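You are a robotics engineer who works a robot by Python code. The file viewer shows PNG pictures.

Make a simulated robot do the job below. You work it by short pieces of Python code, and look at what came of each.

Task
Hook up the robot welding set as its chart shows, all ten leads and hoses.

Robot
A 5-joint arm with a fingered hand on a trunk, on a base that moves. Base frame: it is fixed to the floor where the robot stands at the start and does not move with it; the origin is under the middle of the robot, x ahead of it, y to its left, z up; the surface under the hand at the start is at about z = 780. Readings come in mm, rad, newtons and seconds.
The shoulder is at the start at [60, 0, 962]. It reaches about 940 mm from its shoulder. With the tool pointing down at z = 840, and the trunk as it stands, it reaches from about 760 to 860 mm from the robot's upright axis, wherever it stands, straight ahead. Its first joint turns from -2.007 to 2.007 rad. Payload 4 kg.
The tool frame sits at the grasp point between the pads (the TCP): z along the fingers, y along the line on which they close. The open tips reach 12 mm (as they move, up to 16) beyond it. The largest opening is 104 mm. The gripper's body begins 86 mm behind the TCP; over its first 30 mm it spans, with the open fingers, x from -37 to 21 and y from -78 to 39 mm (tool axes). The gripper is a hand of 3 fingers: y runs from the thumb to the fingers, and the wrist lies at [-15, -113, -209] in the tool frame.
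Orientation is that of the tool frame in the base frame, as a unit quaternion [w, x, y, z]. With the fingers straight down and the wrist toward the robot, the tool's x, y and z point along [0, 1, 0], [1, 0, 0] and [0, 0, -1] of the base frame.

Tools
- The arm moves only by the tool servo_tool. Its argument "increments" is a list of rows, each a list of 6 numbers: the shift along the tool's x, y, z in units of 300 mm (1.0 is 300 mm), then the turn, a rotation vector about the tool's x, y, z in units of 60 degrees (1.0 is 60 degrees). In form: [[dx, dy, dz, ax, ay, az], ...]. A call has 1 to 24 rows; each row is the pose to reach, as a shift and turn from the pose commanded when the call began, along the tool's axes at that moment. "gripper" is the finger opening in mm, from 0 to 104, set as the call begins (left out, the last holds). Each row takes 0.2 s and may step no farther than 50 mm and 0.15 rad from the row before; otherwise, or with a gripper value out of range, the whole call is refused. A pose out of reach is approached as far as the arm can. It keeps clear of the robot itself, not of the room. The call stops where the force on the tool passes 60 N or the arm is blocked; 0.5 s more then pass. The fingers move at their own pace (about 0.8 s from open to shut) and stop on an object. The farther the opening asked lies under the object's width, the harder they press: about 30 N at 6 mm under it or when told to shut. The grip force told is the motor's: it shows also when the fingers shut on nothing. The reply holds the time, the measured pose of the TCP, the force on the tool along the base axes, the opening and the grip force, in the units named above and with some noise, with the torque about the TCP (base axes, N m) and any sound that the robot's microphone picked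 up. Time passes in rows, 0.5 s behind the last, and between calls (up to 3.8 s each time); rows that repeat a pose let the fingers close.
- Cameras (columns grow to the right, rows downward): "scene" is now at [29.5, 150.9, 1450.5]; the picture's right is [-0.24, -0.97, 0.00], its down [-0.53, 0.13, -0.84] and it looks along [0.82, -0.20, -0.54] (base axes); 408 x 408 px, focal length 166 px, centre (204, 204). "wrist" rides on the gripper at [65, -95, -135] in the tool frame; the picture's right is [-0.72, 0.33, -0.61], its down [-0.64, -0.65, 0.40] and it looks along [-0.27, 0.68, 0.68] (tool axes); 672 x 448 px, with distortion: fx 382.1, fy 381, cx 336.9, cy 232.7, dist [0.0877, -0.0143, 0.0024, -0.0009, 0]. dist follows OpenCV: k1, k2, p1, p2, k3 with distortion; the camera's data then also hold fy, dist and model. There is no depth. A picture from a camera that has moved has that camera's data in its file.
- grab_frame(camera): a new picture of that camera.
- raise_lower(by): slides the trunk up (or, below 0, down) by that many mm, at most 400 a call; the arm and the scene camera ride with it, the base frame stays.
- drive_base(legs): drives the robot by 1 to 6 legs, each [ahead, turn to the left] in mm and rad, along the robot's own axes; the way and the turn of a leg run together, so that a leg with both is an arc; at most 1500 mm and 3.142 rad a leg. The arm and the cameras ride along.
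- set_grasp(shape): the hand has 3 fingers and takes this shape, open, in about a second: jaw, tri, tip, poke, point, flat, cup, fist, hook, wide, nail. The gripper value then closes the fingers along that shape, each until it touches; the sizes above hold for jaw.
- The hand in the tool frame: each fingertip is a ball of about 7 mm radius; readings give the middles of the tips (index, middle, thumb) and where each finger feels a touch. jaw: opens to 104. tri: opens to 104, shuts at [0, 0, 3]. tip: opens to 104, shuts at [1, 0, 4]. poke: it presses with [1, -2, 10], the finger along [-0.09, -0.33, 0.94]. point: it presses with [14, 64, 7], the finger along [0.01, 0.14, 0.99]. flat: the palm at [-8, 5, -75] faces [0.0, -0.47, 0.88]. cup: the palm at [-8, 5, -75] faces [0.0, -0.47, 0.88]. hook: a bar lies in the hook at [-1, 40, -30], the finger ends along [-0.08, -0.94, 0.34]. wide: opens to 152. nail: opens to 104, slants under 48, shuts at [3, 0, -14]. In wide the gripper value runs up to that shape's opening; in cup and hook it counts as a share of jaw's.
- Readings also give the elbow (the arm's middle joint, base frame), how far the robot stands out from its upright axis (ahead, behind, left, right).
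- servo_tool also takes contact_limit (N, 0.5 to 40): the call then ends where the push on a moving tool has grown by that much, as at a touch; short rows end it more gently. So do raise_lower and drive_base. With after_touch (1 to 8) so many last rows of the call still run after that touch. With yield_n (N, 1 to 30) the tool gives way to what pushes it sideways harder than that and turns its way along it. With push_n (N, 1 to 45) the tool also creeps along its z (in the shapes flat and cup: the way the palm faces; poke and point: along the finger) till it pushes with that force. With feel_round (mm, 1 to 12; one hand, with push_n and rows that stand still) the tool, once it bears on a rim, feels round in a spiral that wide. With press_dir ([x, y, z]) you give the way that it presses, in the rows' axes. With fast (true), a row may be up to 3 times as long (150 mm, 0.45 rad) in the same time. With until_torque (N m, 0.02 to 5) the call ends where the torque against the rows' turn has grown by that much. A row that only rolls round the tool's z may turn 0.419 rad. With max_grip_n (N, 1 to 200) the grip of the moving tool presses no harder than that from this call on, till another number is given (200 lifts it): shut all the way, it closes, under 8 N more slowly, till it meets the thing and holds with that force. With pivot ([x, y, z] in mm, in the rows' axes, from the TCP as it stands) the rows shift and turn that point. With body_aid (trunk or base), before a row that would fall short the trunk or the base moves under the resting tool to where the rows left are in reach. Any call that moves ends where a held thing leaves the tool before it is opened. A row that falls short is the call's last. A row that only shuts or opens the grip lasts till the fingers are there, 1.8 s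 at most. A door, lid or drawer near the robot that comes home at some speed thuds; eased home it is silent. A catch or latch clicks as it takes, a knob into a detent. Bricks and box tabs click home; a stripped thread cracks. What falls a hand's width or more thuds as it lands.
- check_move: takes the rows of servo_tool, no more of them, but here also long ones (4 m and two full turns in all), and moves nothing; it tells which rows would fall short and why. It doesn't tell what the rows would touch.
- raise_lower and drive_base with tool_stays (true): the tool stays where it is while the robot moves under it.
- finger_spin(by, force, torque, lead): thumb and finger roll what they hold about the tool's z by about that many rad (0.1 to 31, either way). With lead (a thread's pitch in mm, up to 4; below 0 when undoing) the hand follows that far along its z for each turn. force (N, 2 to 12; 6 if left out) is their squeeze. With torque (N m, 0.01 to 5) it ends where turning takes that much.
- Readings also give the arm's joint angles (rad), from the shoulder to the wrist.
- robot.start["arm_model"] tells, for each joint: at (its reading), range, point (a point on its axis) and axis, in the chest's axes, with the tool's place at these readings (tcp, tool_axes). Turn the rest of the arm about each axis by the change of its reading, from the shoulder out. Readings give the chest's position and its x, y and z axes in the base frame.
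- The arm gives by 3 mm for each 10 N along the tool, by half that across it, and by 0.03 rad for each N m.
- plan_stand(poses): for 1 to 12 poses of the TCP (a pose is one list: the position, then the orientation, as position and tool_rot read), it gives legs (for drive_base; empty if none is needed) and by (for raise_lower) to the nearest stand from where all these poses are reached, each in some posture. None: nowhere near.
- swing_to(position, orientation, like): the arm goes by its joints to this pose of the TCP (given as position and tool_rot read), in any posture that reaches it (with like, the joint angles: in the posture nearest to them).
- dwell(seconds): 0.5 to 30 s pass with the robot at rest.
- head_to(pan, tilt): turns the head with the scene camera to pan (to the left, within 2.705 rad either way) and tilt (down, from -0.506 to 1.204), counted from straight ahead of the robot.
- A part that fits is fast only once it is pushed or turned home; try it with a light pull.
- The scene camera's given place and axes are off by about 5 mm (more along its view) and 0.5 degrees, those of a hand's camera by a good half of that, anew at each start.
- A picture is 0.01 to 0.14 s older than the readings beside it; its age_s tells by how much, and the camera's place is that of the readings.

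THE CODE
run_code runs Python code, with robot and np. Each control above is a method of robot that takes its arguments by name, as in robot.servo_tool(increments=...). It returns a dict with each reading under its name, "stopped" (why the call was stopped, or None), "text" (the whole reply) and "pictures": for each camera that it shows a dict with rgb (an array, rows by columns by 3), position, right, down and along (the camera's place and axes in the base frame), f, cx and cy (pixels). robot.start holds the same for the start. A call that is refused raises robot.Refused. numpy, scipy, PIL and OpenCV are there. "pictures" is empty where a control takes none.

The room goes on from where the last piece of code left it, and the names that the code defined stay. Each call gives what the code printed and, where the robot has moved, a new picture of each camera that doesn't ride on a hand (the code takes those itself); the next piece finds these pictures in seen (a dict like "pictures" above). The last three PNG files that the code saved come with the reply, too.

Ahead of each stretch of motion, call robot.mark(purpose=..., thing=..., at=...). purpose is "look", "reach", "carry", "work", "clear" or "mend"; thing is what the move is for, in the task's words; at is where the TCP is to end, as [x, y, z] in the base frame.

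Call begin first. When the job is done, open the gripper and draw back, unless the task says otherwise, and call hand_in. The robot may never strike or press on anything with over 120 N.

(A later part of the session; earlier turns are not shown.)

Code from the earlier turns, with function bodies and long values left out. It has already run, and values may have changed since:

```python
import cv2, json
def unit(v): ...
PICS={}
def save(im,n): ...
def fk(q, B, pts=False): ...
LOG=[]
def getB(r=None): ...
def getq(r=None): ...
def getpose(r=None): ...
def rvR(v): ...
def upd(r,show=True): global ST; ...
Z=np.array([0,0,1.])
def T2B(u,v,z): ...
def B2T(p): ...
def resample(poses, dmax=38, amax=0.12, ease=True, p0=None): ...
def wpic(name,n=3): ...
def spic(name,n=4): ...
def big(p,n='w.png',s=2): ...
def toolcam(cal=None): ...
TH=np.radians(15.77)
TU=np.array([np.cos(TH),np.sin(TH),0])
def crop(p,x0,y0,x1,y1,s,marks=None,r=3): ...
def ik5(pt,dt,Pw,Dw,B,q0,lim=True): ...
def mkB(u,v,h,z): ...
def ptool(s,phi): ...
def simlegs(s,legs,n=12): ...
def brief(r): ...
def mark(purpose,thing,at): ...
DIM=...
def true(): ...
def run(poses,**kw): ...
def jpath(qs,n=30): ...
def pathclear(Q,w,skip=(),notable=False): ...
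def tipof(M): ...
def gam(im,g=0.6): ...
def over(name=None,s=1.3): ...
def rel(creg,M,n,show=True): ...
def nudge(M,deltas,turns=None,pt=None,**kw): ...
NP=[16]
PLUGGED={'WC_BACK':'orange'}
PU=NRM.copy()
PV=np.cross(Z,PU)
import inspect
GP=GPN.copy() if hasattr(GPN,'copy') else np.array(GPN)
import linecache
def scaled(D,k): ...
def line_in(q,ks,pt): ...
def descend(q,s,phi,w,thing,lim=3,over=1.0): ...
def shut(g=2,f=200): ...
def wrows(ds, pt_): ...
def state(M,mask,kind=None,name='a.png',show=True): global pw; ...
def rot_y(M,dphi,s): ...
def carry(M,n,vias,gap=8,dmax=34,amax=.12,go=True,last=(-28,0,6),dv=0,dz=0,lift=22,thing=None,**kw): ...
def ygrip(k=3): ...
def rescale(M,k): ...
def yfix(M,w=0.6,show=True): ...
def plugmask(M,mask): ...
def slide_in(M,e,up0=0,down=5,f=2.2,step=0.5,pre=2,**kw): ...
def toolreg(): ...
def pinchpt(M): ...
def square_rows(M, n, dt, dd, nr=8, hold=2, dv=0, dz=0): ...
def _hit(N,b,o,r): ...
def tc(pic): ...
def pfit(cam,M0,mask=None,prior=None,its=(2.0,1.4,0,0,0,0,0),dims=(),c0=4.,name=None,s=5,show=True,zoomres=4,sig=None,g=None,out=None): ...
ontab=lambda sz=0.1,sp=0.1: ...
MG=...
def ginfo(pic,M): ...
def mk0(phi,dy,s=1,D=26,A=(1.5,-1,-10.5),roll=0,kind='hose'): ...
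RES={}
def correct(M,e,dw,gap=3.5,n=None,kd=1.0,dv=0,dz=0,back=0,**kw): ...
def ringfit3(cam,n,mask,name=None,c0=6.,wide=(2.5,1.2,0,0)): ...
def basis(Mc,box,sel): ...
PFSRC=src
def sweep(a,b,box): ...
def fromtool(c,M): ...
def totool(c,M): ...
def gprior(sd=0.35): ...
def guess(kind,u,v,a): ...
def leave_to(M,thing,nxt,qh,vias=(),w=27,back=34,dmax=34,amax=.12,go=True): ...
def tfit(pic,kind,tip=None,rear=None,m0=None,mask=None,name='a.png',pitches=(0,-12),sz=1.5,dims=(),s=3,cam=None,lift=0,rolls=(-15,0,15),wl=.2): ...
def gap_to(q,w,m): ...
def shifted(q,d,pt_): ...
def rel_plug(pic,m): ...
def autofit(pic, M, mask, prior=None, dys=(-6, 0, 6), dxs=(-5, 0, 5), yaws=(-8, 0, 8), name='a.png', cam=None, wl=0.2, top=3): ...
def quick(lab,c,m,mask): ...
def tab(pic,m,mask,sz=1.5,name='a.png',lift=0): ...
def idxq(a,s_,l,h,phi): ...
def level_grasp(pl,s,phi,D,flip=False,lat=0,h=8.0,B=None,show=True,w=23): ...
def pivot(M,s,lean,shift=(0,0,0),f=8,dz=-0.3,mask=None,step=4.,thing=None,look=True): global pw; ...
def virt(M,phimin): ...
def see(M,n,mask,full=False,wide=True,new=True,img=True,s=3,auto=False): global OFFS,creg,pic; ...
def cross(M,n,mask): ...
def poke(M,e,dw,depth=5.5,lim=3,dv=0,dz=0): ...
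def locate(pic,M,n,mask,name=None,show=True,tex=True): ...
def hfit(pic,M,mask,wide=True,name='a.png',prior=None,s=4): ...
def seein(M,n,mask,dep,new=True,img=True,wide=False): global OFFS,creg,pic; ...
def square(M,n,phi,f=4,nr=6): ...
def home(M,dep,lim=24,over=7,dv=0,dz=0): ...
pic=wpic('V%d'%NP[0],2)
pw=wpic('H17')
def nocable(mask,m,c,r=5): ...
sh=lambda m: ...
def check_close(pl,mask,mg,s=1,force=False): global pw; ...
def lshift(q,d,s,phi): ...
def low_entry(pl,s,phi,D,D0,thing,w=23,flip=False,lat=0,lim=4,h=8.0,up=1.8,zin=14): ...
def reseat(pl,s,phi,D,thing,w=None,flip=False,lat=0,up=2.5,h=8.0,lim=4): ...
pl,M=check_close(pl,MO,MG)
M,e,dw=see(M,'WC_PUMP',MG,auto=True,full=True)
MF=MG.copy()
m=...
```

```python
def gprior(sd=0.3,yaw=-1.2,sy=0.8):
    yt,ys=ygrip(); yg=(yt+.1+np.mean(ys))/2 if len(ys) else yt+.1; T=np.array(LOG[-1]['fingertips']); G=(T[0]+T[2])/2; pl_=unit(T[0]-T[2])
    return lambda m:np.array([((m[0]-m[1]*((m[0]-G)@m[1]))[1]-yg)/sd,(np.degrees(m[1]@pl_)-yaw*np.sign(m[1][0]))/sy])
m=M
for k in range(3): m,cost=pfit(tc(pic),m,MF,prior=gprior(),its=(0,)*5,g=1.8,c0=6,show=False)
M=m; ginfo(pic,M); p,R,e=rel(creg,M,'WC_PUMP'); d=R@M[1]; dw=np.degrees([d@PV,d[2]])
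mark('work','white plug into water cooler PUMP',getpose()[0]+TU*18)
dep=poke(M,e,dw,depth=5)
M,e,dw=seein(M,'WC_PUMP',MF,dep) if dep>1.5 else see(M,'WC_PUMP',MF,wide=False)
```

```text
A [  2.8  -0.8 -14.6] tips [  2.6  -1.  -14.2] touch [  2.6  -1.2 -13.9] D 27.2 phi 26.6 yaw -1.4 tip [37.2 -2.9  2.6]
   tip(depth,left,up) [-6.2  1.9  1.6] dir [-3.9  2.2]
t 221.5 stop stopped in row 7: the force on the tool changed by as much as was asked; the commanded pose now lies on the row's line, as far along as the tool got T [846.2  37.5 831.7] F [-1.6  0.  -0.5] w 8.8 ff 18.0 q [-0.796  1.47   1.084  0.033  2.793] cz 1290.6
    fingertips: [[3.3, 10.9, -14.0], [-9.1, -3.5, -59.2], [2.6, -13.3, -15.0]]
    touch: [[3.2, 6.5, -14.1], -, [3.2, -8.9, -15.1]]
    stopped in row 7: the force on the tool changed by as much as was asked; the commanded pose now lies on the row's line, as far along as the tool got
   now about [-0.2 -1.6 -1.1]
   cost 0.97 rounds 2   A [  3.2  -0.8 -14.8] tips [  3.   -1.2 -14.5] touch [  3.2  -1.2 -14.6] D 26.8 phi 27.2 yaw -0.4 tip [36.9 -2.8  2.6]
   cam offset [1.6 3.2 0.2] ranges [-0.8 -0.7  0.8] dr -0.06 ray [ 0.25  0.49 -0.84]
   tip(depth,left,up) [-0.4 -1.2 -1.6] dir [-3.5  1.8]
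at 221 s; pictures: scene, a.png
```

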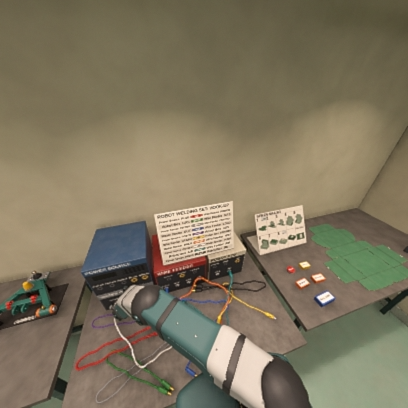

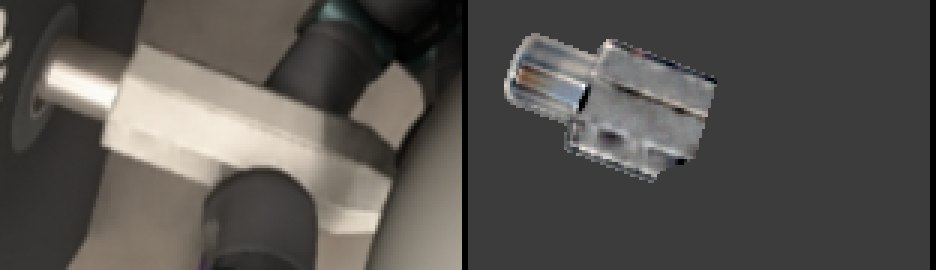

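```python
FITKW={}
def hfit(pic,M,mask,wide=True,name='a.png',prior=None,s=3):
    pr=prior or gprior()
    if wide: M,cost=pfit(tc(pic),M,mask,prior=pr,its=(3,2.5,2,1.4,1,0),show=False,**FITKW)
    for k in range(4):
        M1,cost=pfit(tc(pic),M,mask,prior=pr,its=(0,)*5,name=name,s=s,show=False,**FITKW); ch=np.linalg.norm(tipof(M1)-tipof(M)); M=M1
        if ch<.15: break
    print('   cost',round(cost,2),end=''); ginfo(pic,M); return M
def poke(M,e,dw,depth=5.5,lim=3,dv=0,dz=0):
    g=-e[0]; tl=np.tan(np.radians(dw))*.5; l,u=dv-e[1],dz-e[2]
    ds=[(min(1,g-1.8),l*.6,u*.6),(max(g-3,min(1,g-1.8)),l,u),(g-1.6,l,u),(g-.7,l,u)]+[(g+k,l+tl[0]*k,u+tl[1]*k) for k in np.linspace(.3,depth,5)]
    p0,R0=fk(getq(),getB()); r=nudge(M,ds,contact_limit=lim); p1,R1=fk(getq(),getB()); m=(p1+R1@tipof(M))-(p0+R0@tipof(M)); dep=e[0]+m@PU
    print('   now about',np.round([dep,e[1]+m@PV,e[2]+m[2]],1)); return dep
def try_in(M,n,mask,depth=5.5,lim=3.5,img=False,**kw):
    M,e,dw=see(M,n,mask,wide=False,img=img); dep=poke(M,e,dw,depth,lim,**kw)
    return seein(M,n,mask,dep) if dep>1.5 else see(M,n,mask,wide=False)
FITKW=dict(g=1.8,c0=6)
M,e,dw=try_in(M,'WC_PUMP',MF,depth=5)
```

```text
cost 0.75   A [  3.2  -0.8 -15. ] tips [  3.   -1.2 -14.5] touch [  3.2  -1.2 -14.6] D 26.7 phi 27.5 yaw -0.3 tip [36.8 -2.7  2.6]
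   cam offset [1.6 3.1 0.3] ranges [-0.7 -0.6  0.7] dr -0.03 ray [ 0.25  0.48 -0.84]
   tip(depth,left,up) [-0.5 -1.3 -1.6] dir [-3.3  1.6]
t 223.6 stop stopped in row 8: the force on the tool changed by as much as was asked; the commanded pose now lies on the row's line, as far along as the tool got T [846.9  36.4 835.3] F [-1.4 -0.6  0.4] w 8.1 ff 21.1 q [-0.796  1.464  1.089  0.035  2.794] cz 1290.7
    fingertips: [[4.7, 9.9, -13.1], [-9.1, -3.5, -59.2], [1.7, -12.8, -14.3]]
    touch: [[3.8, 7.1, -14.8], -, [3.3, -9.2, -14.4]]
    stopped in row 8: the force on the tool changed by as much as was asked; the commanded pose now lies on the row's line, as far along as the tool got
   now about [-0.4 -1.3  0.6]
   cost 0.72   A [  4.4  -1.4 -16.1] tips [  3.2  -1.5 -13.7] touch [  3.6  -1.  -14.6] D 25.4 phi 25.4 yaw -1.4 tip [37.  -7.4 -0.4]
   cam offset [ 2.4  3.9 -0.1] ranges [-0.2 -2.   1.1] dr 0.13 ray [ 0.24  0.48 -0.84]
   tip(depth,left,up) [-0.9 -1.1  6.6] dir [-1.9  8.3]
at 224 s; pictures: scene, a.png
```

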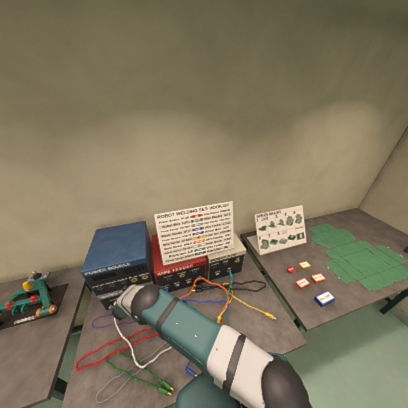

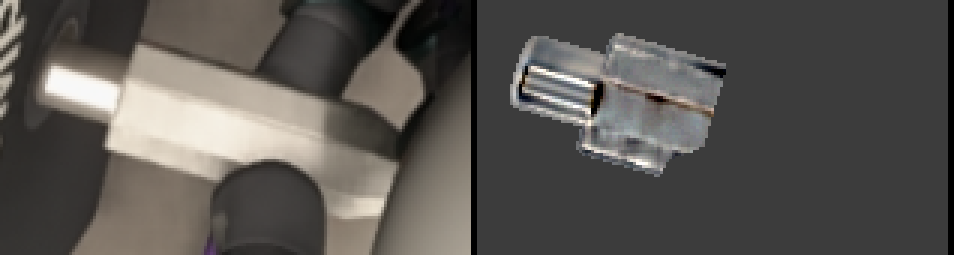

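```python
USM=[0.0,1.8]
s2=PFSRC.replace("GB=lambda a,s_:cv2.GaussianBlur(a,(0,0),s_)","G1=lambda a,s_:cv2.GaussianBlur(a,(0,0),s_); GB=lambda a,s_:G1(a,s_) if not isinstance(s_,tuple) else (1+USM[0])*G1(a,s_[0])-USM[0]*G1(a,s_[1])")
s2=s2.replace("sgs=[np.hypot(a,ex) for a in (sig[0],sig[1],sig[1])];","sgs=[np.hypot(a,ex) for a in (sig[0],sig[1],sig[1])]; sgw=[np.hypot(max(sig[0],1.25),ex)]+sgs[1:]; sgs[0]=(sgs[0],np.hypot(np.hypot(sig[0],USM[1]),ex));")
s2=s2.replace("far=(dist>2.2*sgs[c]+.6)","far=(dist>2.2*sgw[c]+.6)").replace("(dist<2.2*sgs[0]+.6)","(dist<2.2*sgw[0]+.1)")
exec(s2); PFSRC2=s2
tests=[(PICS['V%d'%NP[0]],M,MF),(PICS['V28'],RES['V28'][:3]+(DIM['hose'],),MG),(pw,m if False else None,MG)]
Mw=M
for g_ in (1.0,1.5,2.2):
  for sg,a,s2_ in ((.95,0,1.5),(.9,.4,1.2),(1.1,.8,1.2),(1.1,.4,2.),(1.3,1.5,1.2)):
    USM[:]=[a,s2_]; out=[]
    for p_,m0,mk_ in tests[:2]:
        m,cost=pfit(tc(p_),m0,mk_,its=(0,)*5,g=g_,sig=[sg,1.3],c0=5,show=False); out.append((round(cost,3),tipof(m).round(1).tolist()))
    print(g_,sg,a,s2_,out)
```

```text
1.0 0.95 0 1.5 [(np.float64(0.664), [37.5, -8.8, -2.2]), (np.float64(0.459), [41.6, -2.1, 0.8])]
1.0 0.9 0.4 1.2 [(np.float64(0.697), [37.5, -8.4, -1.7]), (np.float64(0.492), [41.7, -2.3, 0.6])]
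1.0 1.1 0.8 1.2 [(np.float64(0.706), [37.4, -8.5, -1.7]), (np.float64(0.488), [41.6, -2.1, 0.9])]
1.0 1.1 0.4 2.0 [(np.float64(0.728), [37.4, -8.5, -1.8]), (np.float64(0.5), [41.6, -2.0, 0.9])]
1.0 1.3 1.5 1.2 [(np.float64(0.748), [37.4, -8.5, -1.7]), (np.float64(0.537), [41.6, -2.0, 0.9])]
1.5 0.95 0 1.5 [(np.float64(0.759), [37.3, -8.3, -1.7]), (np.float64(0.405), [41.8, -2.5, 0.2])]
1.5 0.9 0.4 1.2 [(np.float64(0.799), [37.2, -8.0, -1.2]), (np.float64(0.436), [41.8, -2.8, -0.2])]
1.5 1.1 0.8 1.2 [(np.float64(0.808), [37.2, -8.0, -1.1]), (np.float64(0.431), [41.6, -2.3, 0.4])]
1.5 1.1 0.4 2.0 [(np.float64(0.832), [37.1, -8.0, -1.1]), (np.float64(0.438), [41.6, -2.3, 0.4])]
1.5 1.3 1.5 1.2 [(np.float64(0.854), [37.1, -7.9, -1.1]), (np.float64(0.449), [41.6, -2.3, 0.5])]
2.2 0.95 0 1.5 [(np.float64(0.98), [36.9, -7.7, -1.0]), (np.float64(0.429), [41.7, -2.4, 0.2])]
2.2 0.9 0.4 1.2 [(np.float64(1.021), [36.9, -7.3, -0.4]), (np.float64(0.437), [41.8, -2.7, -0.2])]
2.2 1.1 0.8 1.2 [(np.float64(1.036), [36.8, -7.3, -0.4]), (np.float64(0.44), [41.6, -2.3, 0.4])]
2.2 1.1 0.4 2.0 [(np.float64(1.066), [36.7, -7.4, -0.4]), (np.float64(0.473), [41.3, -2.0, 0.8])]
2.2 1.3 1.5 1.2 [(np.float64(1.089), [36.7, -7.3, -0.4]), (np.float64(0.483), [41.3, -1.9, 1.0])]
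at 224 s; pictures: none, as the robot has not moved
```

```python
exec(PFSRC); FITKW=dict(g=1.5,c0=5)
def along(M,k): c=toolcam()['position']; t=tipof(M); v=unit(t-c); A=pinchpt(M); d=unit(t+v*k-A); Rr=rvR(np.cross(M[1],d)); return (A+d*((M[0]-A)@M[1]),d,Rr@M[2],M[3])
M=along(M,1.6); p,R,e=rel(creg,M,'WC_PUMP'); d=R@M[1]; dw=np.degrees([d@PV,d[2]])
mark('mend','white plug into water cooler PUMP',getpose()[0]-Z*5)
correct(M,e,dw,gap=2.5,kd=.6,back=2.2)
```

```text
tip(depth,left,up) [-0.7 -0.3  5.2] dir [-0.7  6.1]
t 224.5 stop None T [844.1  38.3 832.3] F [-0.3 -0.2 -0.7] w 8.8 ff 14.2 q [-0.798  1.475  1.021  0.185  2.796] cz 1290.6
    fingertips: [[3.1, 11.2, -13.1], [-9.1, -1.7, -59.3], [4.5, -13.7, -15.4]]
    touch: [[4.3, 7.3, -14.2], -, [3.8, -9.2, -15.0]]
    [('PS', 19.4, 54), ('table', 29.8, 6)]
at 225 s; pictures: scene
```

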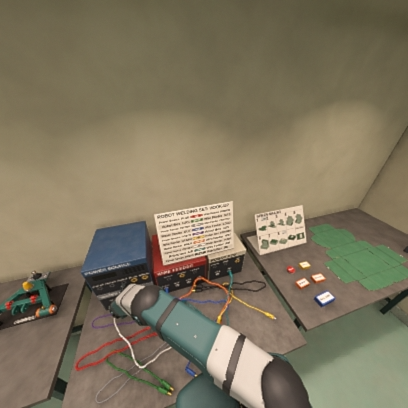

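```python
M,e,dw=see(M,'WC_PUMP',MF,wide=True,img=False); save(gam(crop(pic,225,215,385,335,7),.75),'b.png')
```

```text
cost 0.88   A [  4.3  -1.  -15.2] tips [  3.8  -1.2 -14.2] touch [  4.   -0.9 -14.6] D 25.9 phi 29.3 yaw -1.5 tip [36.7 -1.8  3. ]
   cam offset [1.8 2.9 0.6] ranges [-1.3 -0.   0.8] dr -0.13 ray [ 0.2   0.43 -0.88]
   tip(depth,left,up) [-1.5 -0.9 -4.1] dir [-2.5 -4.2]
at 225 s; pictures: b.png
```

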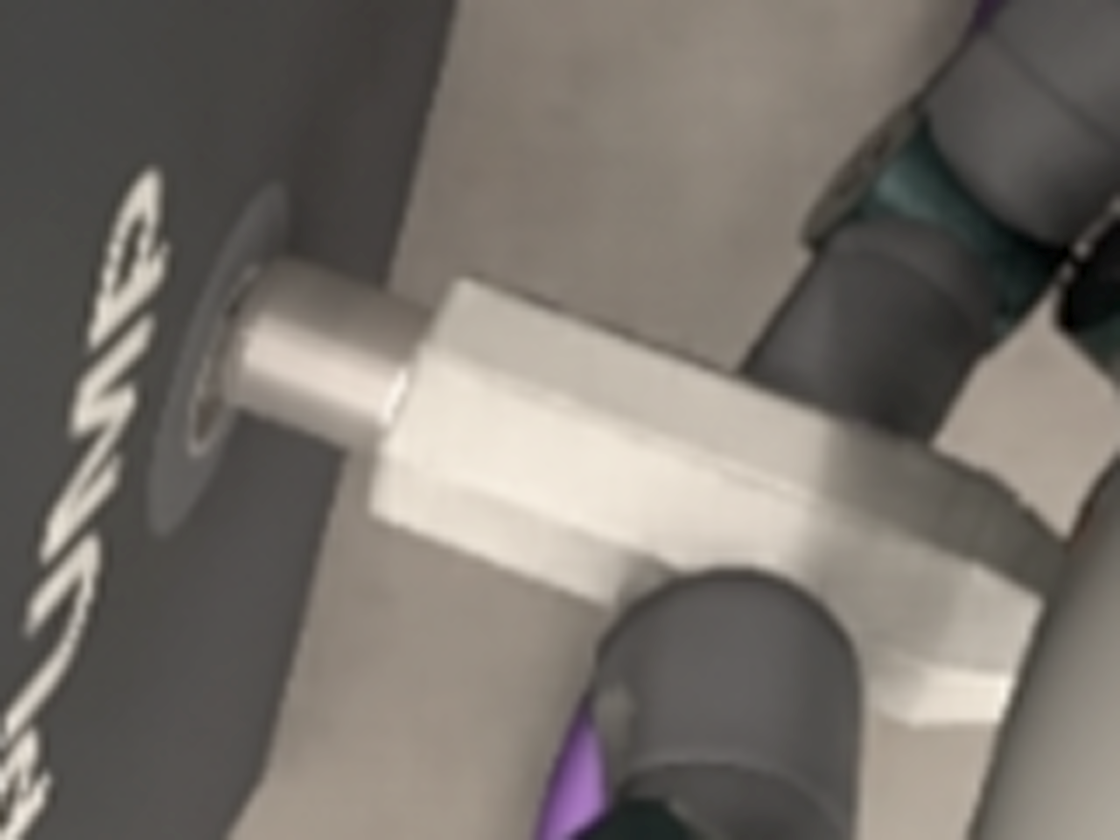

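```python
m=hfit(pic,M,MF,wide=False,prior=gprior(sy=30),name=None); rel(creg,m,'WC_PUMP')
correct(M,e,dw,gap=2.2,kd=0,back=.8,n=2)
```

```text
cost 0.88   A [  4.3  -1.  -15.2] tips [  3.8  -1.2 -14.2] touch [  4.   -0.9 -14.6] D 25.9 phi 28.9 yaw -1.8 tip [36.9 -2.   2.8]
   tip(depth,left,up) [-1.5 -1.1 -3.8] dir [-2.7 -3.8]
t 225.6 stop None T [844.3  37.9 835.5] F [-0.5 -0.8  0.1] w 8.8 ff 13.8 q [-0.799  1.463  1.033  0.182  2.794] cz 1290.6
    fingertips: [[3.1, 11.2, -13.1], [-9.1, -1.7, -59.3], [4.5, -13.7, -15.4]]
    touch: [[4.5, 7.9, -13.7], -, [4.2, -8.2, -14.8]]
    [('PS', 19.7, 54), ('table', 34.2, 6)]
at 226 s; pictures: scene
```

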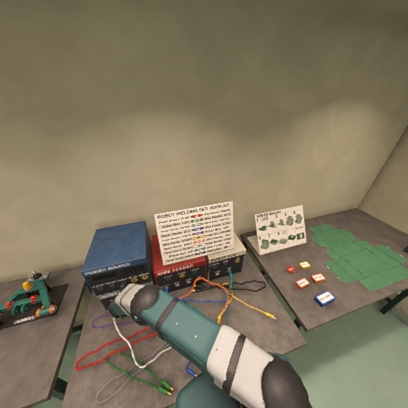

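```python
M,e,dw=see(M,'WC_PUMP',MF,wide=False,img=False); m=hfit(pic,M,MF,wide=False,prior=gprior(sy=30),name=None); rel(creg,m,'WC_PUMP'); save(gam(crop(pic,225,215,385,335,5),.75),'b.png')
```

```text
cost 0.84   A [  3.9  -0.6 -14.4] tips [  3.8  -1.2 -14.2] touch [  4.4  -0.1 -14.2] D 26.0 phi 29.0 yaw -1.4 tip [36.5 -1.4  3.7]
   cam offset [2.  4.4 0.1] ranges [-0.4 -1.1  0.8] dr 0.09 ray [ 0.2   0.42 -0.88]
   tip(depth,left,up) [-2.3  0.4 -1.6] dir [-2.7 -4.2]
   cost 0.84   A [  3.9  -0.6 -14.4] tips [  3.8  -1.2 -14.2] touch [  4.4  -0.1 -14.2] D 26.0 phi 28.7 yaw -1.8 tip [36.7 -1.6  3.5]
   tip(depth,left,up) [-2.2  0.3 -1.3] dir [-2.9 -3.8]
at 226 s; pictures: b.png
```

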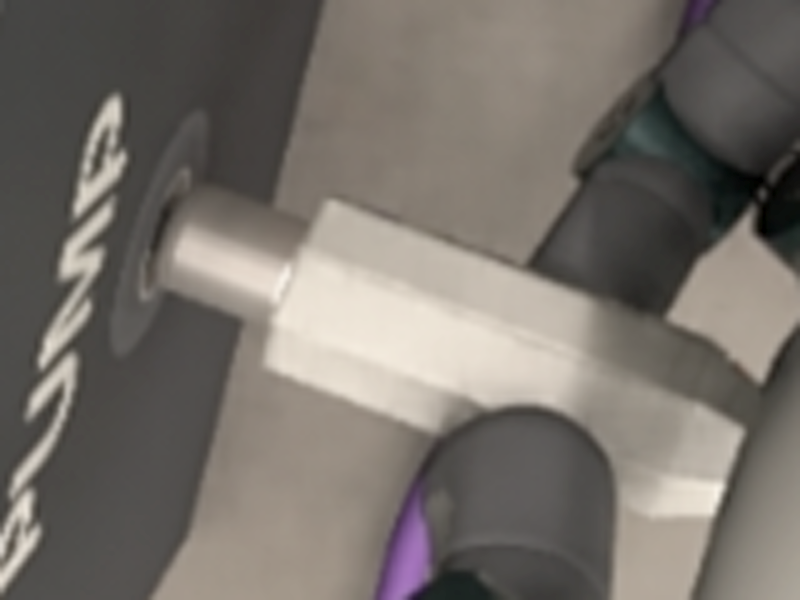

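```python
def straight(M,e,depth=5,lim=3.5):
    g=-e[0]; l,u=-e[1],-e[2]; ds=[(max(0,g-1.6),l,u),(max(0,g-.7),l,u)]+[(g+k,l,u) for k in np.linspace(.3,depth,5)]
    p0,R0=fk(getq(),getB()); r=nudge(M,ds,contact_limit=lim); p1,R1=fk(getq(),getB()); m=(p1+R1@tipof(M))-(p0+R0@tipof(M)); dep=e[0]+m@PU
    print('   now about',np.round([dep,e[1]+m@PV,e[2]+m[2]],1)); return dep
mark('work','white plug into water cooler PUMP',getpose()[0]+TU*13)
dep=straight(M,np.array([-2.3,.15,-1.0]))
M,e,dw=seein(M,'WC_PUMP',MF,dep,img=False) if dep>1.5 else see(M,'WC_PUMP',MF,wide=True,img=False); save(gam(crop(pic,225,215,385,335,5),.75),'b.png')
```

```text
t 227.2 stop stopped in row 5: the force on the tool changed by as much as was asked; the commanded pose now lies on the row's line, as far along as the tool got T [845.9  36.5 836. ] F [-0.5  0.2 -0.8] w 8.8 ff 20.8 q [-0.798  1.464  1.025  0.19   2.793] cz 1290.6
    fingertips: [[2.9, 11.0, -14.0], [-9.0, -3.7, -59.7], [4.5, -13.7, -15.4]]
    touch: [[2.6, 7.1, -13.6], -, [3.1, -8.8, -14.8]]
    stopped in row 5: the force on the tool changed by as much as was asked; the commanded pose now lies on the row's line, as far along as the tool got
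   now about [-0.6  0.8  0.2]
   cost 0.73   A [  3.9  -0.8 -15. ] tips [  3.7  -1.3 -14.7] touch [  2.8  -0.9 -14.2] D 26.2 phi 28.3 yaw -0.6 tip [36.8 -0.1  2.7]
   cam offset [2.4 4.8 0.3] ranges [-0.7 -0.2  0.5] dr -0.05 ray [ 0.19  0.42 -0.89]
   tip(depth,left,up) [-0.1 -1.2 -1.1] dir [-4.5 -5.9]
at 227 s; pictures: scene, b.png
```

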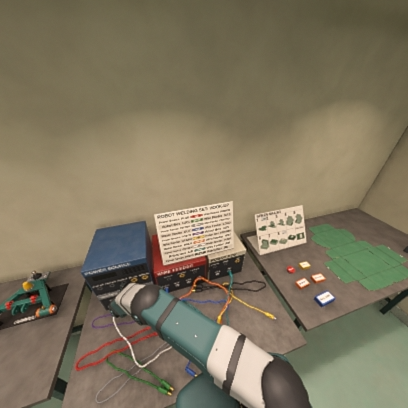

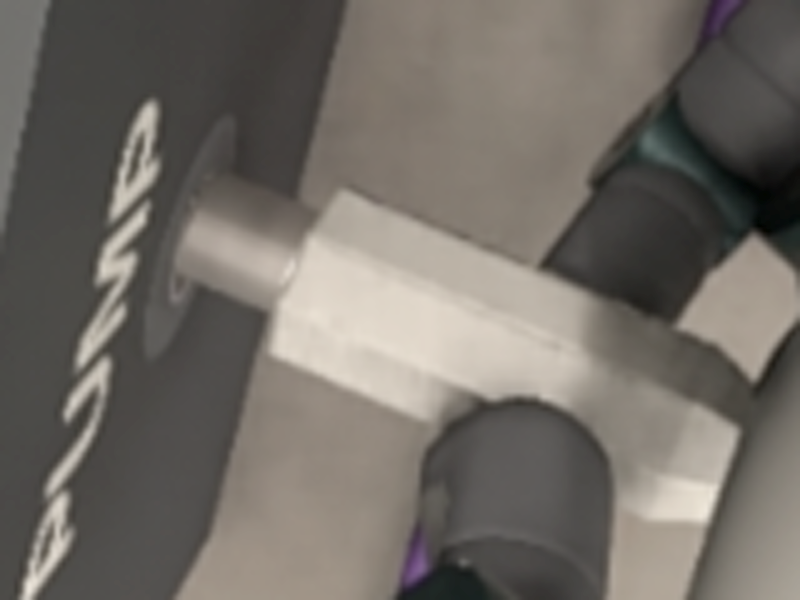

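```python
mark('mend','white plug into water cooler PUMP',getpose()[0]-TU*2)
nudge(M,[(-2,0,0),(-2.2,.5,.5),(-2.2,.5,.5),(-2.2,.5,.5),(-2.2,.5,.5)],gripper=0,max_grip_n=40)
print([(l['t'],l['gripper_width'],l['finger_force']) for l in LOG if l.get('shape')=='nail' and 33<l['t']<72])
```

```text
t 228.9 stop None T [843.   40.5 837.4] F [-1.3  0.4  0.1] w 8.9 ff 12.7 q [-0.803  1.461  1.031  0.187  2.798] cz 1290.6
    mean force: [-0.2, -0.06, -0.43]
    fingertips: [[3.3, 11.0, -14.1], [-9.1, -2.5, -59.7], [4.5, -13.7, -15.4]]
    touch: [[4.1, 6.7, -14.4], -, [3.7, -9.1, -15.0]]
[(33.1, 90.5, 0.0), (35.2, 25.5, 0.0), (36.6, 25.4, 0.2), (38.5, 26.0, 0.1), (40.0, 12.5, 30.4), (41.5, 11.9, 30.1), (46.7, 11.9, 30.1), (47.6, 11.9, 30.5), (48.6, 11.9, 30.3), (49.6, 11.9, 30.0), (54.9, 11.1, 30.3), (55.9, 9.8, 25.3), (57.0, 9.8, 24.2), (58.7, 9.8, 23.8), (59.5, 9.5, 29.5), (60.5, 9.4, 30.3), (62.8, 9.4, 30.2), (63.6, 9.3, 30.7), (66.3, 9.3, 30.2), (68.8, 8.3, 29.8), (70.1, 8.2, 30.2), (71.3, 28.4, 0.0)]
at 229 s; pictures: scene
```

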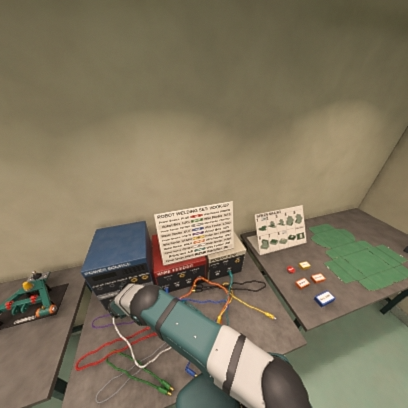

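```python
r=upd(robot.servo_tool(increments=[[0]*6],gripper=9.5,max_grip_n=200),False); brief(r)
r=upd(robot.servo_tool(increments=[[0]*6]*2,gripper=0),False); brief(r)
```

```text
t 229.5 stop None T [843.1  40.5 837.4] F [-0.7 -0.6 -0.5] w 9.5 ff 0.1 q [-0.803  1.461  1.031  0.187  2.798] cz 1290.6
    mean force: [0.02, -0.39, -0.62]
    fingertips: [[3.0, 13.5, -12.0], [-9.1, -2.5, -59.7], [4.5, -13.7, -15.4]]
    touch: [[3.4, 7.7, -13.8], -, [4.3, -8.4, -13.4]]
t 230.7 stop None T [843.1  40.5 837.4] F [0.5 0.4 0.2] w 8.4 ff 13.3 q [-0.803  1.461  1.031  0.187  2.798] cz 1290.6
    mean force: [-0.16, -0.02, 0.21]
    fingertips: [[3.9, 11.6, -13.0], [-9.0, -3.9, -57.8], [2.4, -12.6, -15.4]]
    touch: [[3.0, 6.7, -12.4], -, [2.6, -8.2, -14.3]]
at 231 s; pictures: scene
```

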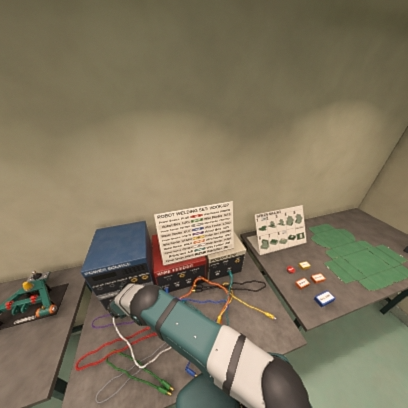

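```python
M,e,dw=see(M,'WC_PUMP',MF,auto=True,img=False); m=hfit(pic,M,MF,wide=False,prior=gprior(sy=30),name=None); rel(creg,m,'WC_PUMP'); save(gam(crop(pic,225,215,385,335,5),.75),'b.png')
```

```text
costs [np.float64(0.89), np.float64(0.9)] 0.88
   cost 0.71   A [  3.6  -0.7 -15.3] tips [  3.2  -0.5 -14.2] touch [  2.8  -0.7 -13.4] D 25.8 phi 24.5 yaw -1.1 tip [37.1 -5.   0.1]
   cam offset [ 1.8  3.3 -0.6] ranges [ 0.1 -2.   0.9] dr 0.08 ray [ 0.2  0.4 -0.9]
   tip(depth,left,up) [-3.7  1.6  5.1] dir [-3.8  2.7]
   cost 0.71   A [  3.6  -0.7 -15.3] tips [  3.2  -0.5 -14.2] touch [  2.8  -0.7 -13.4] D 25.8 phi 24.7 yaw -0.9 tip [37.1 -4.9  0.2]
   tip(depth,left,up) [-3.7  1.6  5. ] dir [-3.7  2.5]
at 231 s; pictures: b.png
```

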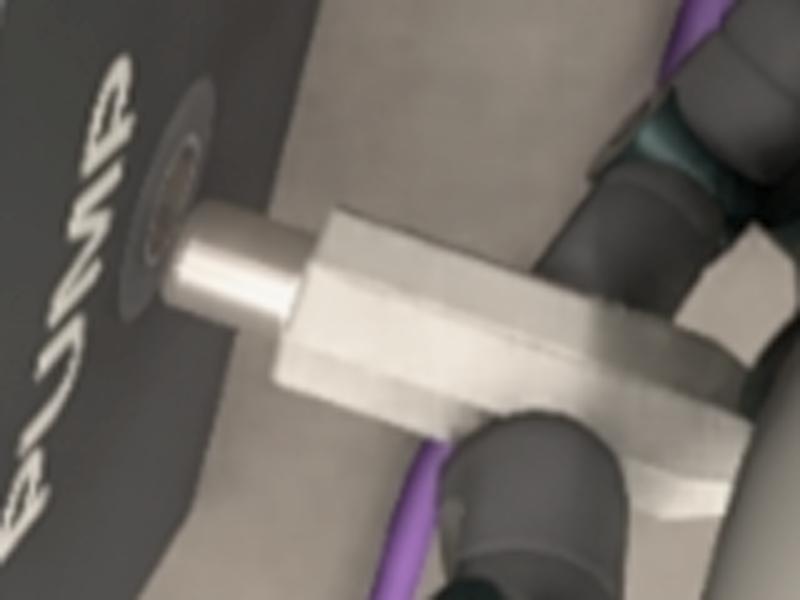

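```python
correct(M,e,dw,gap=2.3,kd=0,n=3)
```

```text
t 231.8 stop None T [844.5  39.  832.1] F [-0.   0.6 -0.4] w 8.4 ff 13.2 q [-0.799  1.477  1.016  0.187  2.794] cz 1290.6
    fingertips: [[3.9, 11.6, -13.0], [-9.3, -3.3, -58.8], [2.4, -12.6, -15.4]]
    touch: [[3.3, 6.5, -13.2], -, [3.0, -8.3, -14.4]]
    [('PS', 19.3, 54), ('table', 29.9, 6)]
at 232 s; pictures: scene
```

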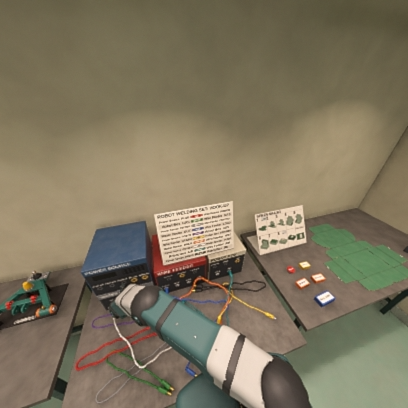

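```python
def tap(M,e,depth=4,lim=1.3,step=.3,dv=0,dz=0):
    g=-e[0]; l,u=dv-e[1],dz-e[2]; ks=list(np.arange(-1.3,1.3,step))+list(np.arange(1.6,depth+.01,.8)); ds=[(g-1.9,l,u),(g-1.6,l,u)]+[(g+k,l,u) for k in ks]
    p0,R0=fk(getq(),getB()); r=nudge(M,ds,contact_limit=lim); p1,R1=fk(getq(),getB()); m=(p1+R1@tipof(M))-(p0+R0@tipof(M)); dep=e[0]+m@PU
    print('   now about',np.round([dep,e[1]+m@PV,e[2]+m[2]],1)); return dep
M,e,dw=see(M,'WC_PUMP',MF,wide=False,img=False)
mark('work','white plug into water cooler PUMP',getpose()[0]+TU*13)
dep=tap(M,e)
M,e,dw=seein(M,'WC_PUMP',MF,dep,img=False) if dep>1.5 else see(M,'WC_PUMP',MF,wide=False,img=False); save(gam(crop(pic,225,215,385,335,5),.75),'b.png')
```

```text
cost 0.76   A [  3.7  -0.7 -15.4] tips [  3.2  -0.5 -14.2] touch [  3.2  -0.9 -13.8] D 25.9 phi 25.2 yaw -0.9 tip [37.1 -4.9  0.4]
   cam offset [ 1.4  4.4 -0.1] ranges [-0.5 -1.1  0.8] dr 0.01 ray [ 0.2   0.43 -0.88]
   tip(depth,left,up) [-2.6  0.4 -0.6] dir [-3.4  2.3]
t 234.9 stop stopped in row 13: the force on the tool changed by as much as was asked; the commanded pose now lies on the row's line, as far along as the tool got T [846.8  37.  831.8] F [-0.5 -0.5 -0.2] w 8.4 ff 13.5 q [-0.794  1.482  0.997  0.208  2.787] cz 1290.6
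    fingertips: [[3.9, 11.6, -13.0], [-9.3, -3.3, -58.8], [2.4, -12.6, -15.4]]
    touch: [[2.6, 7.8, -12.9], -, [3.1, -8.1, -13.9]]
    stopped in row 13: the force on the tool changed by as much as was asked; the commanded pose now lies on the row's line, as far along as the tool got
   now about [ 1.4 -0.4  0.2]
   cost 0.84   A [  2.8  -0.1 -13.4] tips [  3.2  -0.5 -14.2] touch [  2.8  -0.1 -13.4] D 25.8 phi 28.0 yaw 0.9 tip [35.4 -3.3  4. ]
   cam offset [ 3.2  4.  -1.5] ranges [ 1.1 -1.4] dr 0.13 ray [ 0.18  0.42 -0.89]
   tip(depth,left,up) [ 1.9  2.4 -5.3] dir [-1.6 -0.7]
at 235 s; pictures: scene, b.png
```

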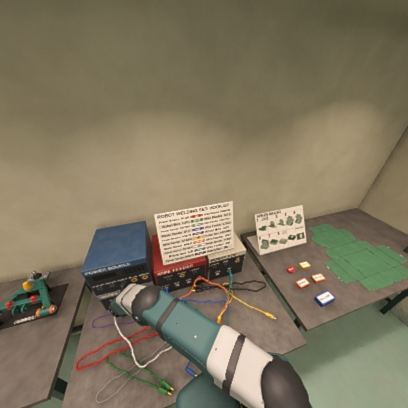

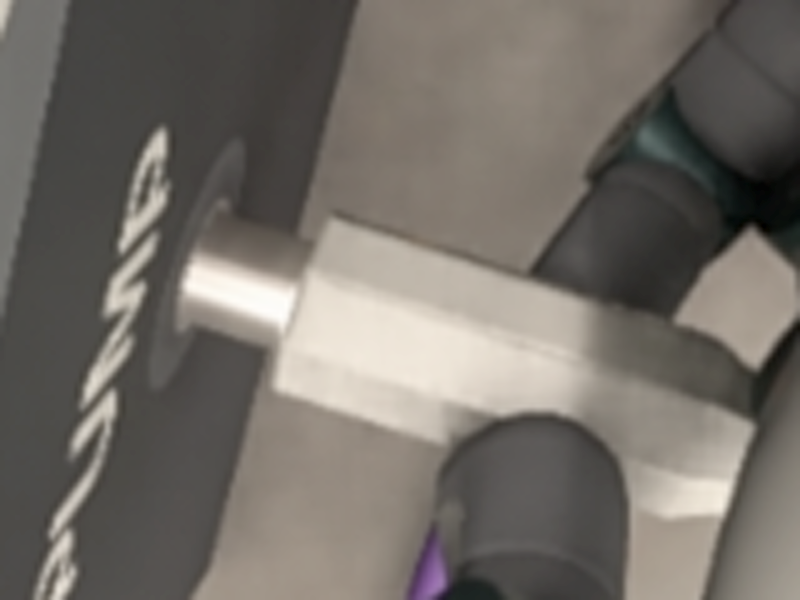

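```python
M=m
def finish(M,dep,dv=0,dz=0,lim=22,need=3.0):
    if dep<need:
        p0,R0=fk(getq(),getB()); nudge(M,[(k,dv*.1*k,dz*.1*k) for k in (1,2,3,4,5)],contact_limit=5.5); p1,R1=fk(getq(),getB()); dep+=(p1+R1@GP-p0-R0@GP)@PU; print('   depth about',round(dep,1))
        if dep<need: return None,dep
    return home(M,dep,lim=lim,over=6,dv=dv*.5,dz=dz*.5)
h,dep=finish(M,1.4,dv=-2,dz=1.4)
NP[0]+=1; pic=wpic('V%d'%NP[0],2); save(gam(crop(pic,220,200,400,340,3),.8),'b.png')
```

```text
t 236.3 stop None T [852.   35.5 832.8] F [-4.7  0.7  0.3] w 8.5 ff 30.2 q [-0.789  1.489  0.977  0.22   2.782] cz 1289.6
    fingertips: [[3.5, 10.9, -13.8], [-9.4, -1.2, -57.9], [1.3, -12.9, -15.9]]
    touch: [[3.1, 8.4, -13.3], -, [4.3, -8.3, -13.0]]
   depth about 4.9
t 237.8 stop None T [859.6  35.1 831.7] F [-17.9   3.3   0.2] w 8.6 ff 30.8 q [-0.777  1.513  0.922  0.262  2.772] cz 1290.0
    fingertips: [[3.1, 11.4, -13.5], [-9.4, -1.2, -57.9], [-1.1, -11.3, -15.8]]
    touch: [[2.8, 7.3, -14.9], -, [1.2, -8.3, -13.5]]
    heard: snap
   depth about 13.9
at 238 s; pictures: scene, b.png
```

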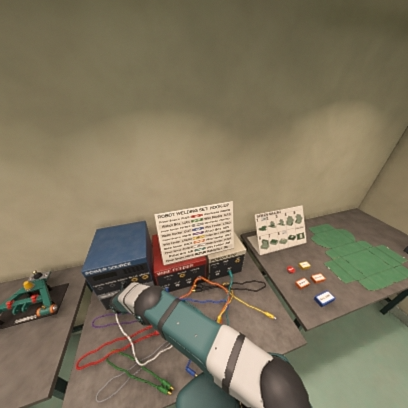

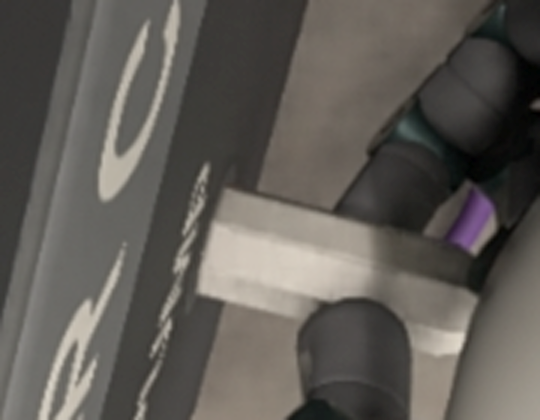

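```python
PLUGGED['WC_PUMP']='white'
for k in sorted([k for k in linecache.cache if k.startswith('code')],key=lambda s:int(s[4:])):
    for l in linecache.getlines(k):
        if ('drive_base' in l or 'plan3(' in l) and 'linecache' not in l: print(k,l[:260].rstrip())
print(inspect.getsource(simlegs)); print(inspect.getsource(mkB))
prev=None
for l in LOG:
    h=l.get('robot x, y, heading')
    if h and (prev is None or np.abs(np.array(h)-prev).max()>5): print(l['t'],B2T([h[0],h[1],0]).round(0),round(np.degrees(h[2]-TH),1),l['stopped']); prev=np.array(h)
S=spic('S',3); save(crop(S,60,230,340,408,5),'s.png')
```

```text
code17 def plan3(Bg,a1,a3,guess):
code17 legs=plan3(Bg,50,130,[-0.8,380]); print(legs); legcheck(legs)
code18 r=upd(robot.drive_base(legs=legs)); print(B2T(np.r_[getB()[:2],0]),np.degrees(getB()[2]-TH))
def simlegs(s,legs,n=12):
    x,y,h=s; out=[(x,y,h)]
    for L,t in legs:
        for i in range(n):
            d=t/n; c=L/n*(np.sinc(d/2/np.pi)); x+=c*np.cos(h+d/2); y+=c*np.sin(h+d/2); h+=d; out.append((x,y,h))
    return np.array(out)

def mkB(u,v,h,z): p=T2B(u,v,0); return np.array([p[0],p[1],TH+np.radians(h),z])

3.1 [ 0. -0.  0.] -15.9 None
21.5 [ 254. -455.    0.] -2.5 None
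at 238 s; pictures: s.png
```

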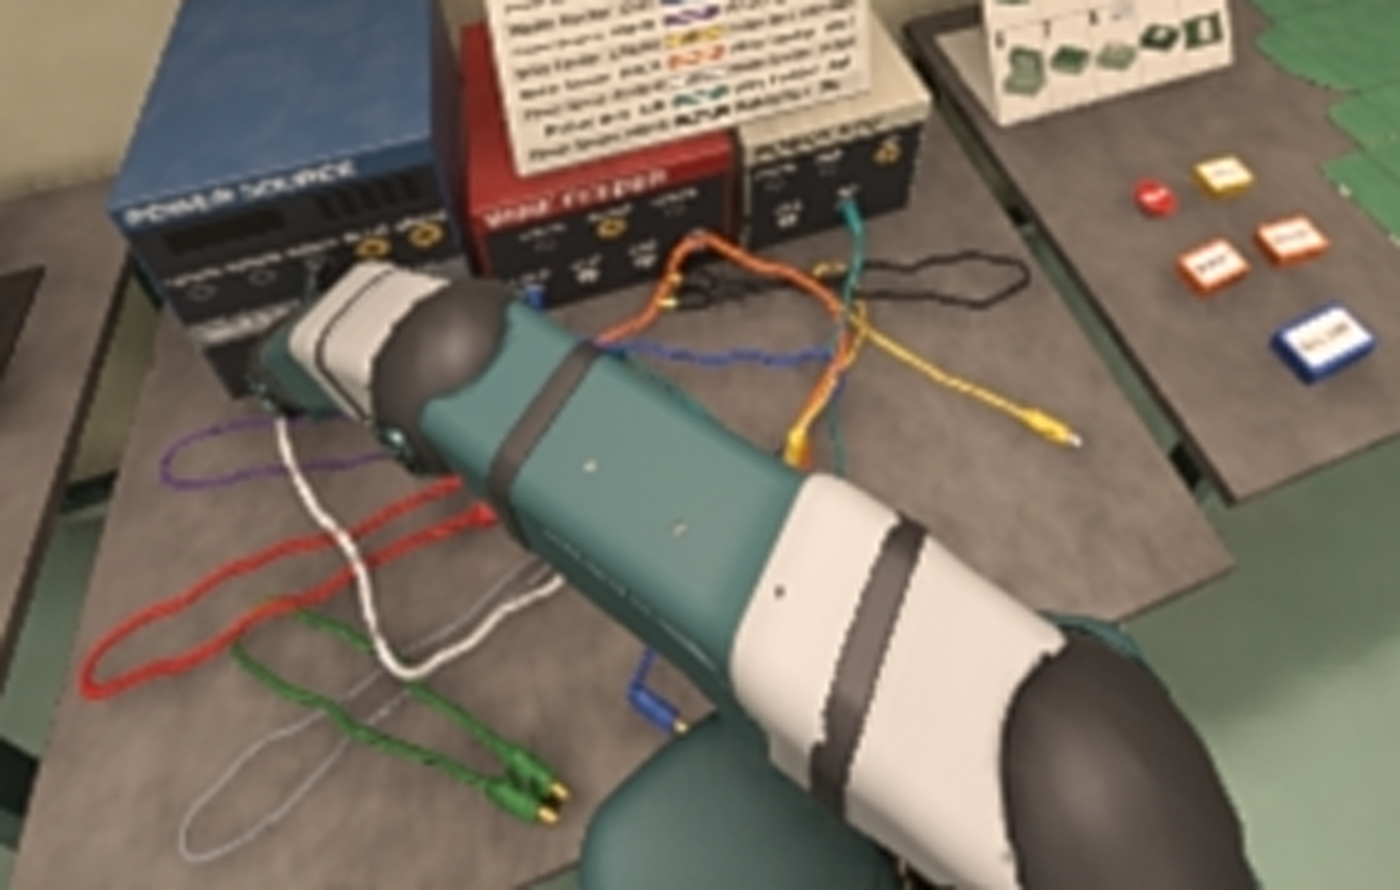

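```python
def leave_to(M,thing,nxt,qh,vias=(),w=28,back=32,dmax=36,amax=.13,go=True,purpose='reach'):
    B=getB(); q=getq(); p0,R0=fk(q,B); out=-R0[:,2]; out=unit(out-PU*(out@PU)); t0=p0+R0@GP; d0=R0@M[1]; qs=[]
    for a,b in((10,3),(back,18)):
        q,e=ik5(GP,M[1],t0+out*a-PU*b,d0,B,q); qs.append(q)
    P_,Q=jpath(qs+list(vias)+[qh]); print('path',pathclear(Q[30:],w))
    if not go: return
    mark('clear',thing,fk(qs[-1],B)[0]); p,R=true()
    run([(p-PU*.5,R),(p-PU*1.5+out*1.5,R)]+resample(P_[12:61],12,.06,ease=False),gripper=w,max_grip_n=200)
    P_,Q=jpath(list(vias)+[qh]); mark(purpose,nxt,fk(qh,B)[0]); Pr=resample(P_,dmax,amax)
    if 24<len(Pr)<31: k=len(Pr)/23.; Pr=resample(P_,min(48,dmax*k),min(.145,amax*k))
    return run(Pr)
qt=np.array([.45,.85,2.15,-.35,1.2]); print(B2T(fk(qt,getB())[0]))
leave_to(M,'white plug','next plug, from the left stand',qt)
over()
```

```text
[ 753.81  -650.749  933.275]
path [('WF', -6.7, (0, 32)), ('PS', 2.3, (24, 22)), ('WC_BACK', 2.7, (6, 10))]
t 244.2 stop None T [ 877.9 -219.7  889.1] F [-31.6  41.2   0.3] w 40.9 ff 24.7 q [-0.401  1.112  1.669 -0.068  2.299] cz 1290.5
    fingertips: [[3.5, 18.2, -15.4], [-8.4, -4.3, -46.3], [-3.4, -33.3, -8.3]]
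    touch: [[5.7, 13.5, -9.4], -, [1.9, -30.9, 1.0]]
t 245.1 stop stopped in row 2: the force on the tool passed its limit at 66 N (the readings are from after the stop); the commanded pose is now the measured one T [ 878.4 -238.8  886.9] F [-4.5 -0.5  0.9] w 13.7 ff 30.0 q [-0.382  1.11   1.691 -0.094  2.281] cz 1289.7
    fingertips: [[4.8, 4.2, -23.4], [-8.1, -3.8, -55.2], [-0.1, -9.5, -17.4]]
    touch: [[3.5, 23.3, -21.6], -, -]
    stops so far: 1, the hardest at 66 N
    stopped in row 2: the force on the tool passed its limit at 66 N (the readings are from after the stop); the commanded pose is now the measured one
t 246.8 stop stopped in row 6: the held thing left the tool; the commanded pose is now the measured one T [ 875.2 -375.   900.5] F [-3.3  1.2 -0.4] w 28.2 ff 0.0 q [-0.136  1.03   1.847 -0.183  1.96 ] cz 1290.1
    fingertips: [[2.1, 23.6, -13.4], [-9.2, -4.8, -47.3], [2.1, -21.5, -15.1]]
    touch: [[5.6, 20.7, -5.9], -, -]
    stops so far: 1, the hardest at 66 N
    stopped in row 6: the held thing left the tool; the commanded pose is now the measured one
at 247 s; hardest force stop 66 N; pictures: scene, o2.png
```

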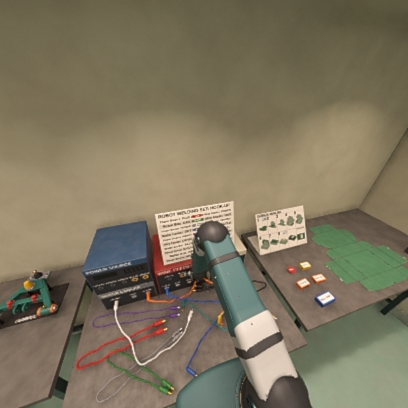

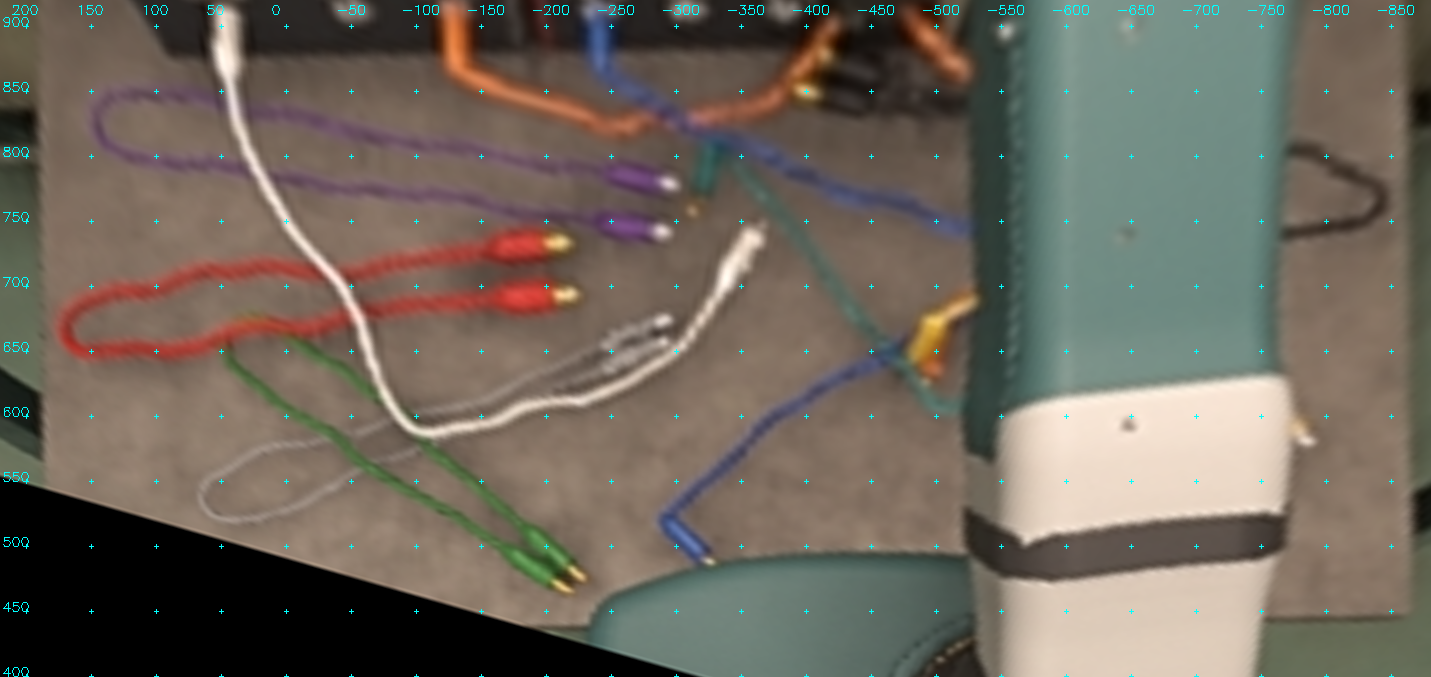

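```python
def guard(Q,w,lim=6,skip=(),notable=False):
    c=pathclear(Q,w,skip,notable); print('path',c)
    if c[0][1]<lim: raise RuntimeError('too close: %s'%c)
B=getB(); q=getq(); p0,R0=fk(q,B)
q1=ik5(GP,ptool(1,25)[0],p0+R0@GP-PU*45+Z*5,R0@ptool(1,25)[0],B,q)[0]
qt=np.array([.45,.80,2.25,-.45,1.2]); print(B2T(fk(qt,B)[0]))
P_,Q=jpath([q1,qt]); guard(Q[14:],28)
mark('mend','hand away from the wire feeder',fk(qt,B)[0])
run(resample(P_[:31],14,.1,ease=False)+resample(P_[30:],36,.12))
pw=wpic('H30'); big(pw); over()
```

```text
[ 739.367 -641.457  949.052]
path [('WF', 46.9, (2, 0)), ('RB', 80.2, (2, 22)), ('chart', 97.7, (27, 0))]
t 250.4 stop None T [ 742.  -641.3  948.8] F [ 0.8 -0.6 -0.1] w 28.5 ff 0.1 q [ 0.45   0.805  2.244 -0.445  1.204] cz 1289.7
    fingertips: [[1.9, 20.6, -13.4], [-9.2, -4.8, -47.3], [2.1, -21.5, -15.1]]
    stops so far: 1, the hardest at 66 N
at 250 s; pictures: scene, w.png, o2.png
```

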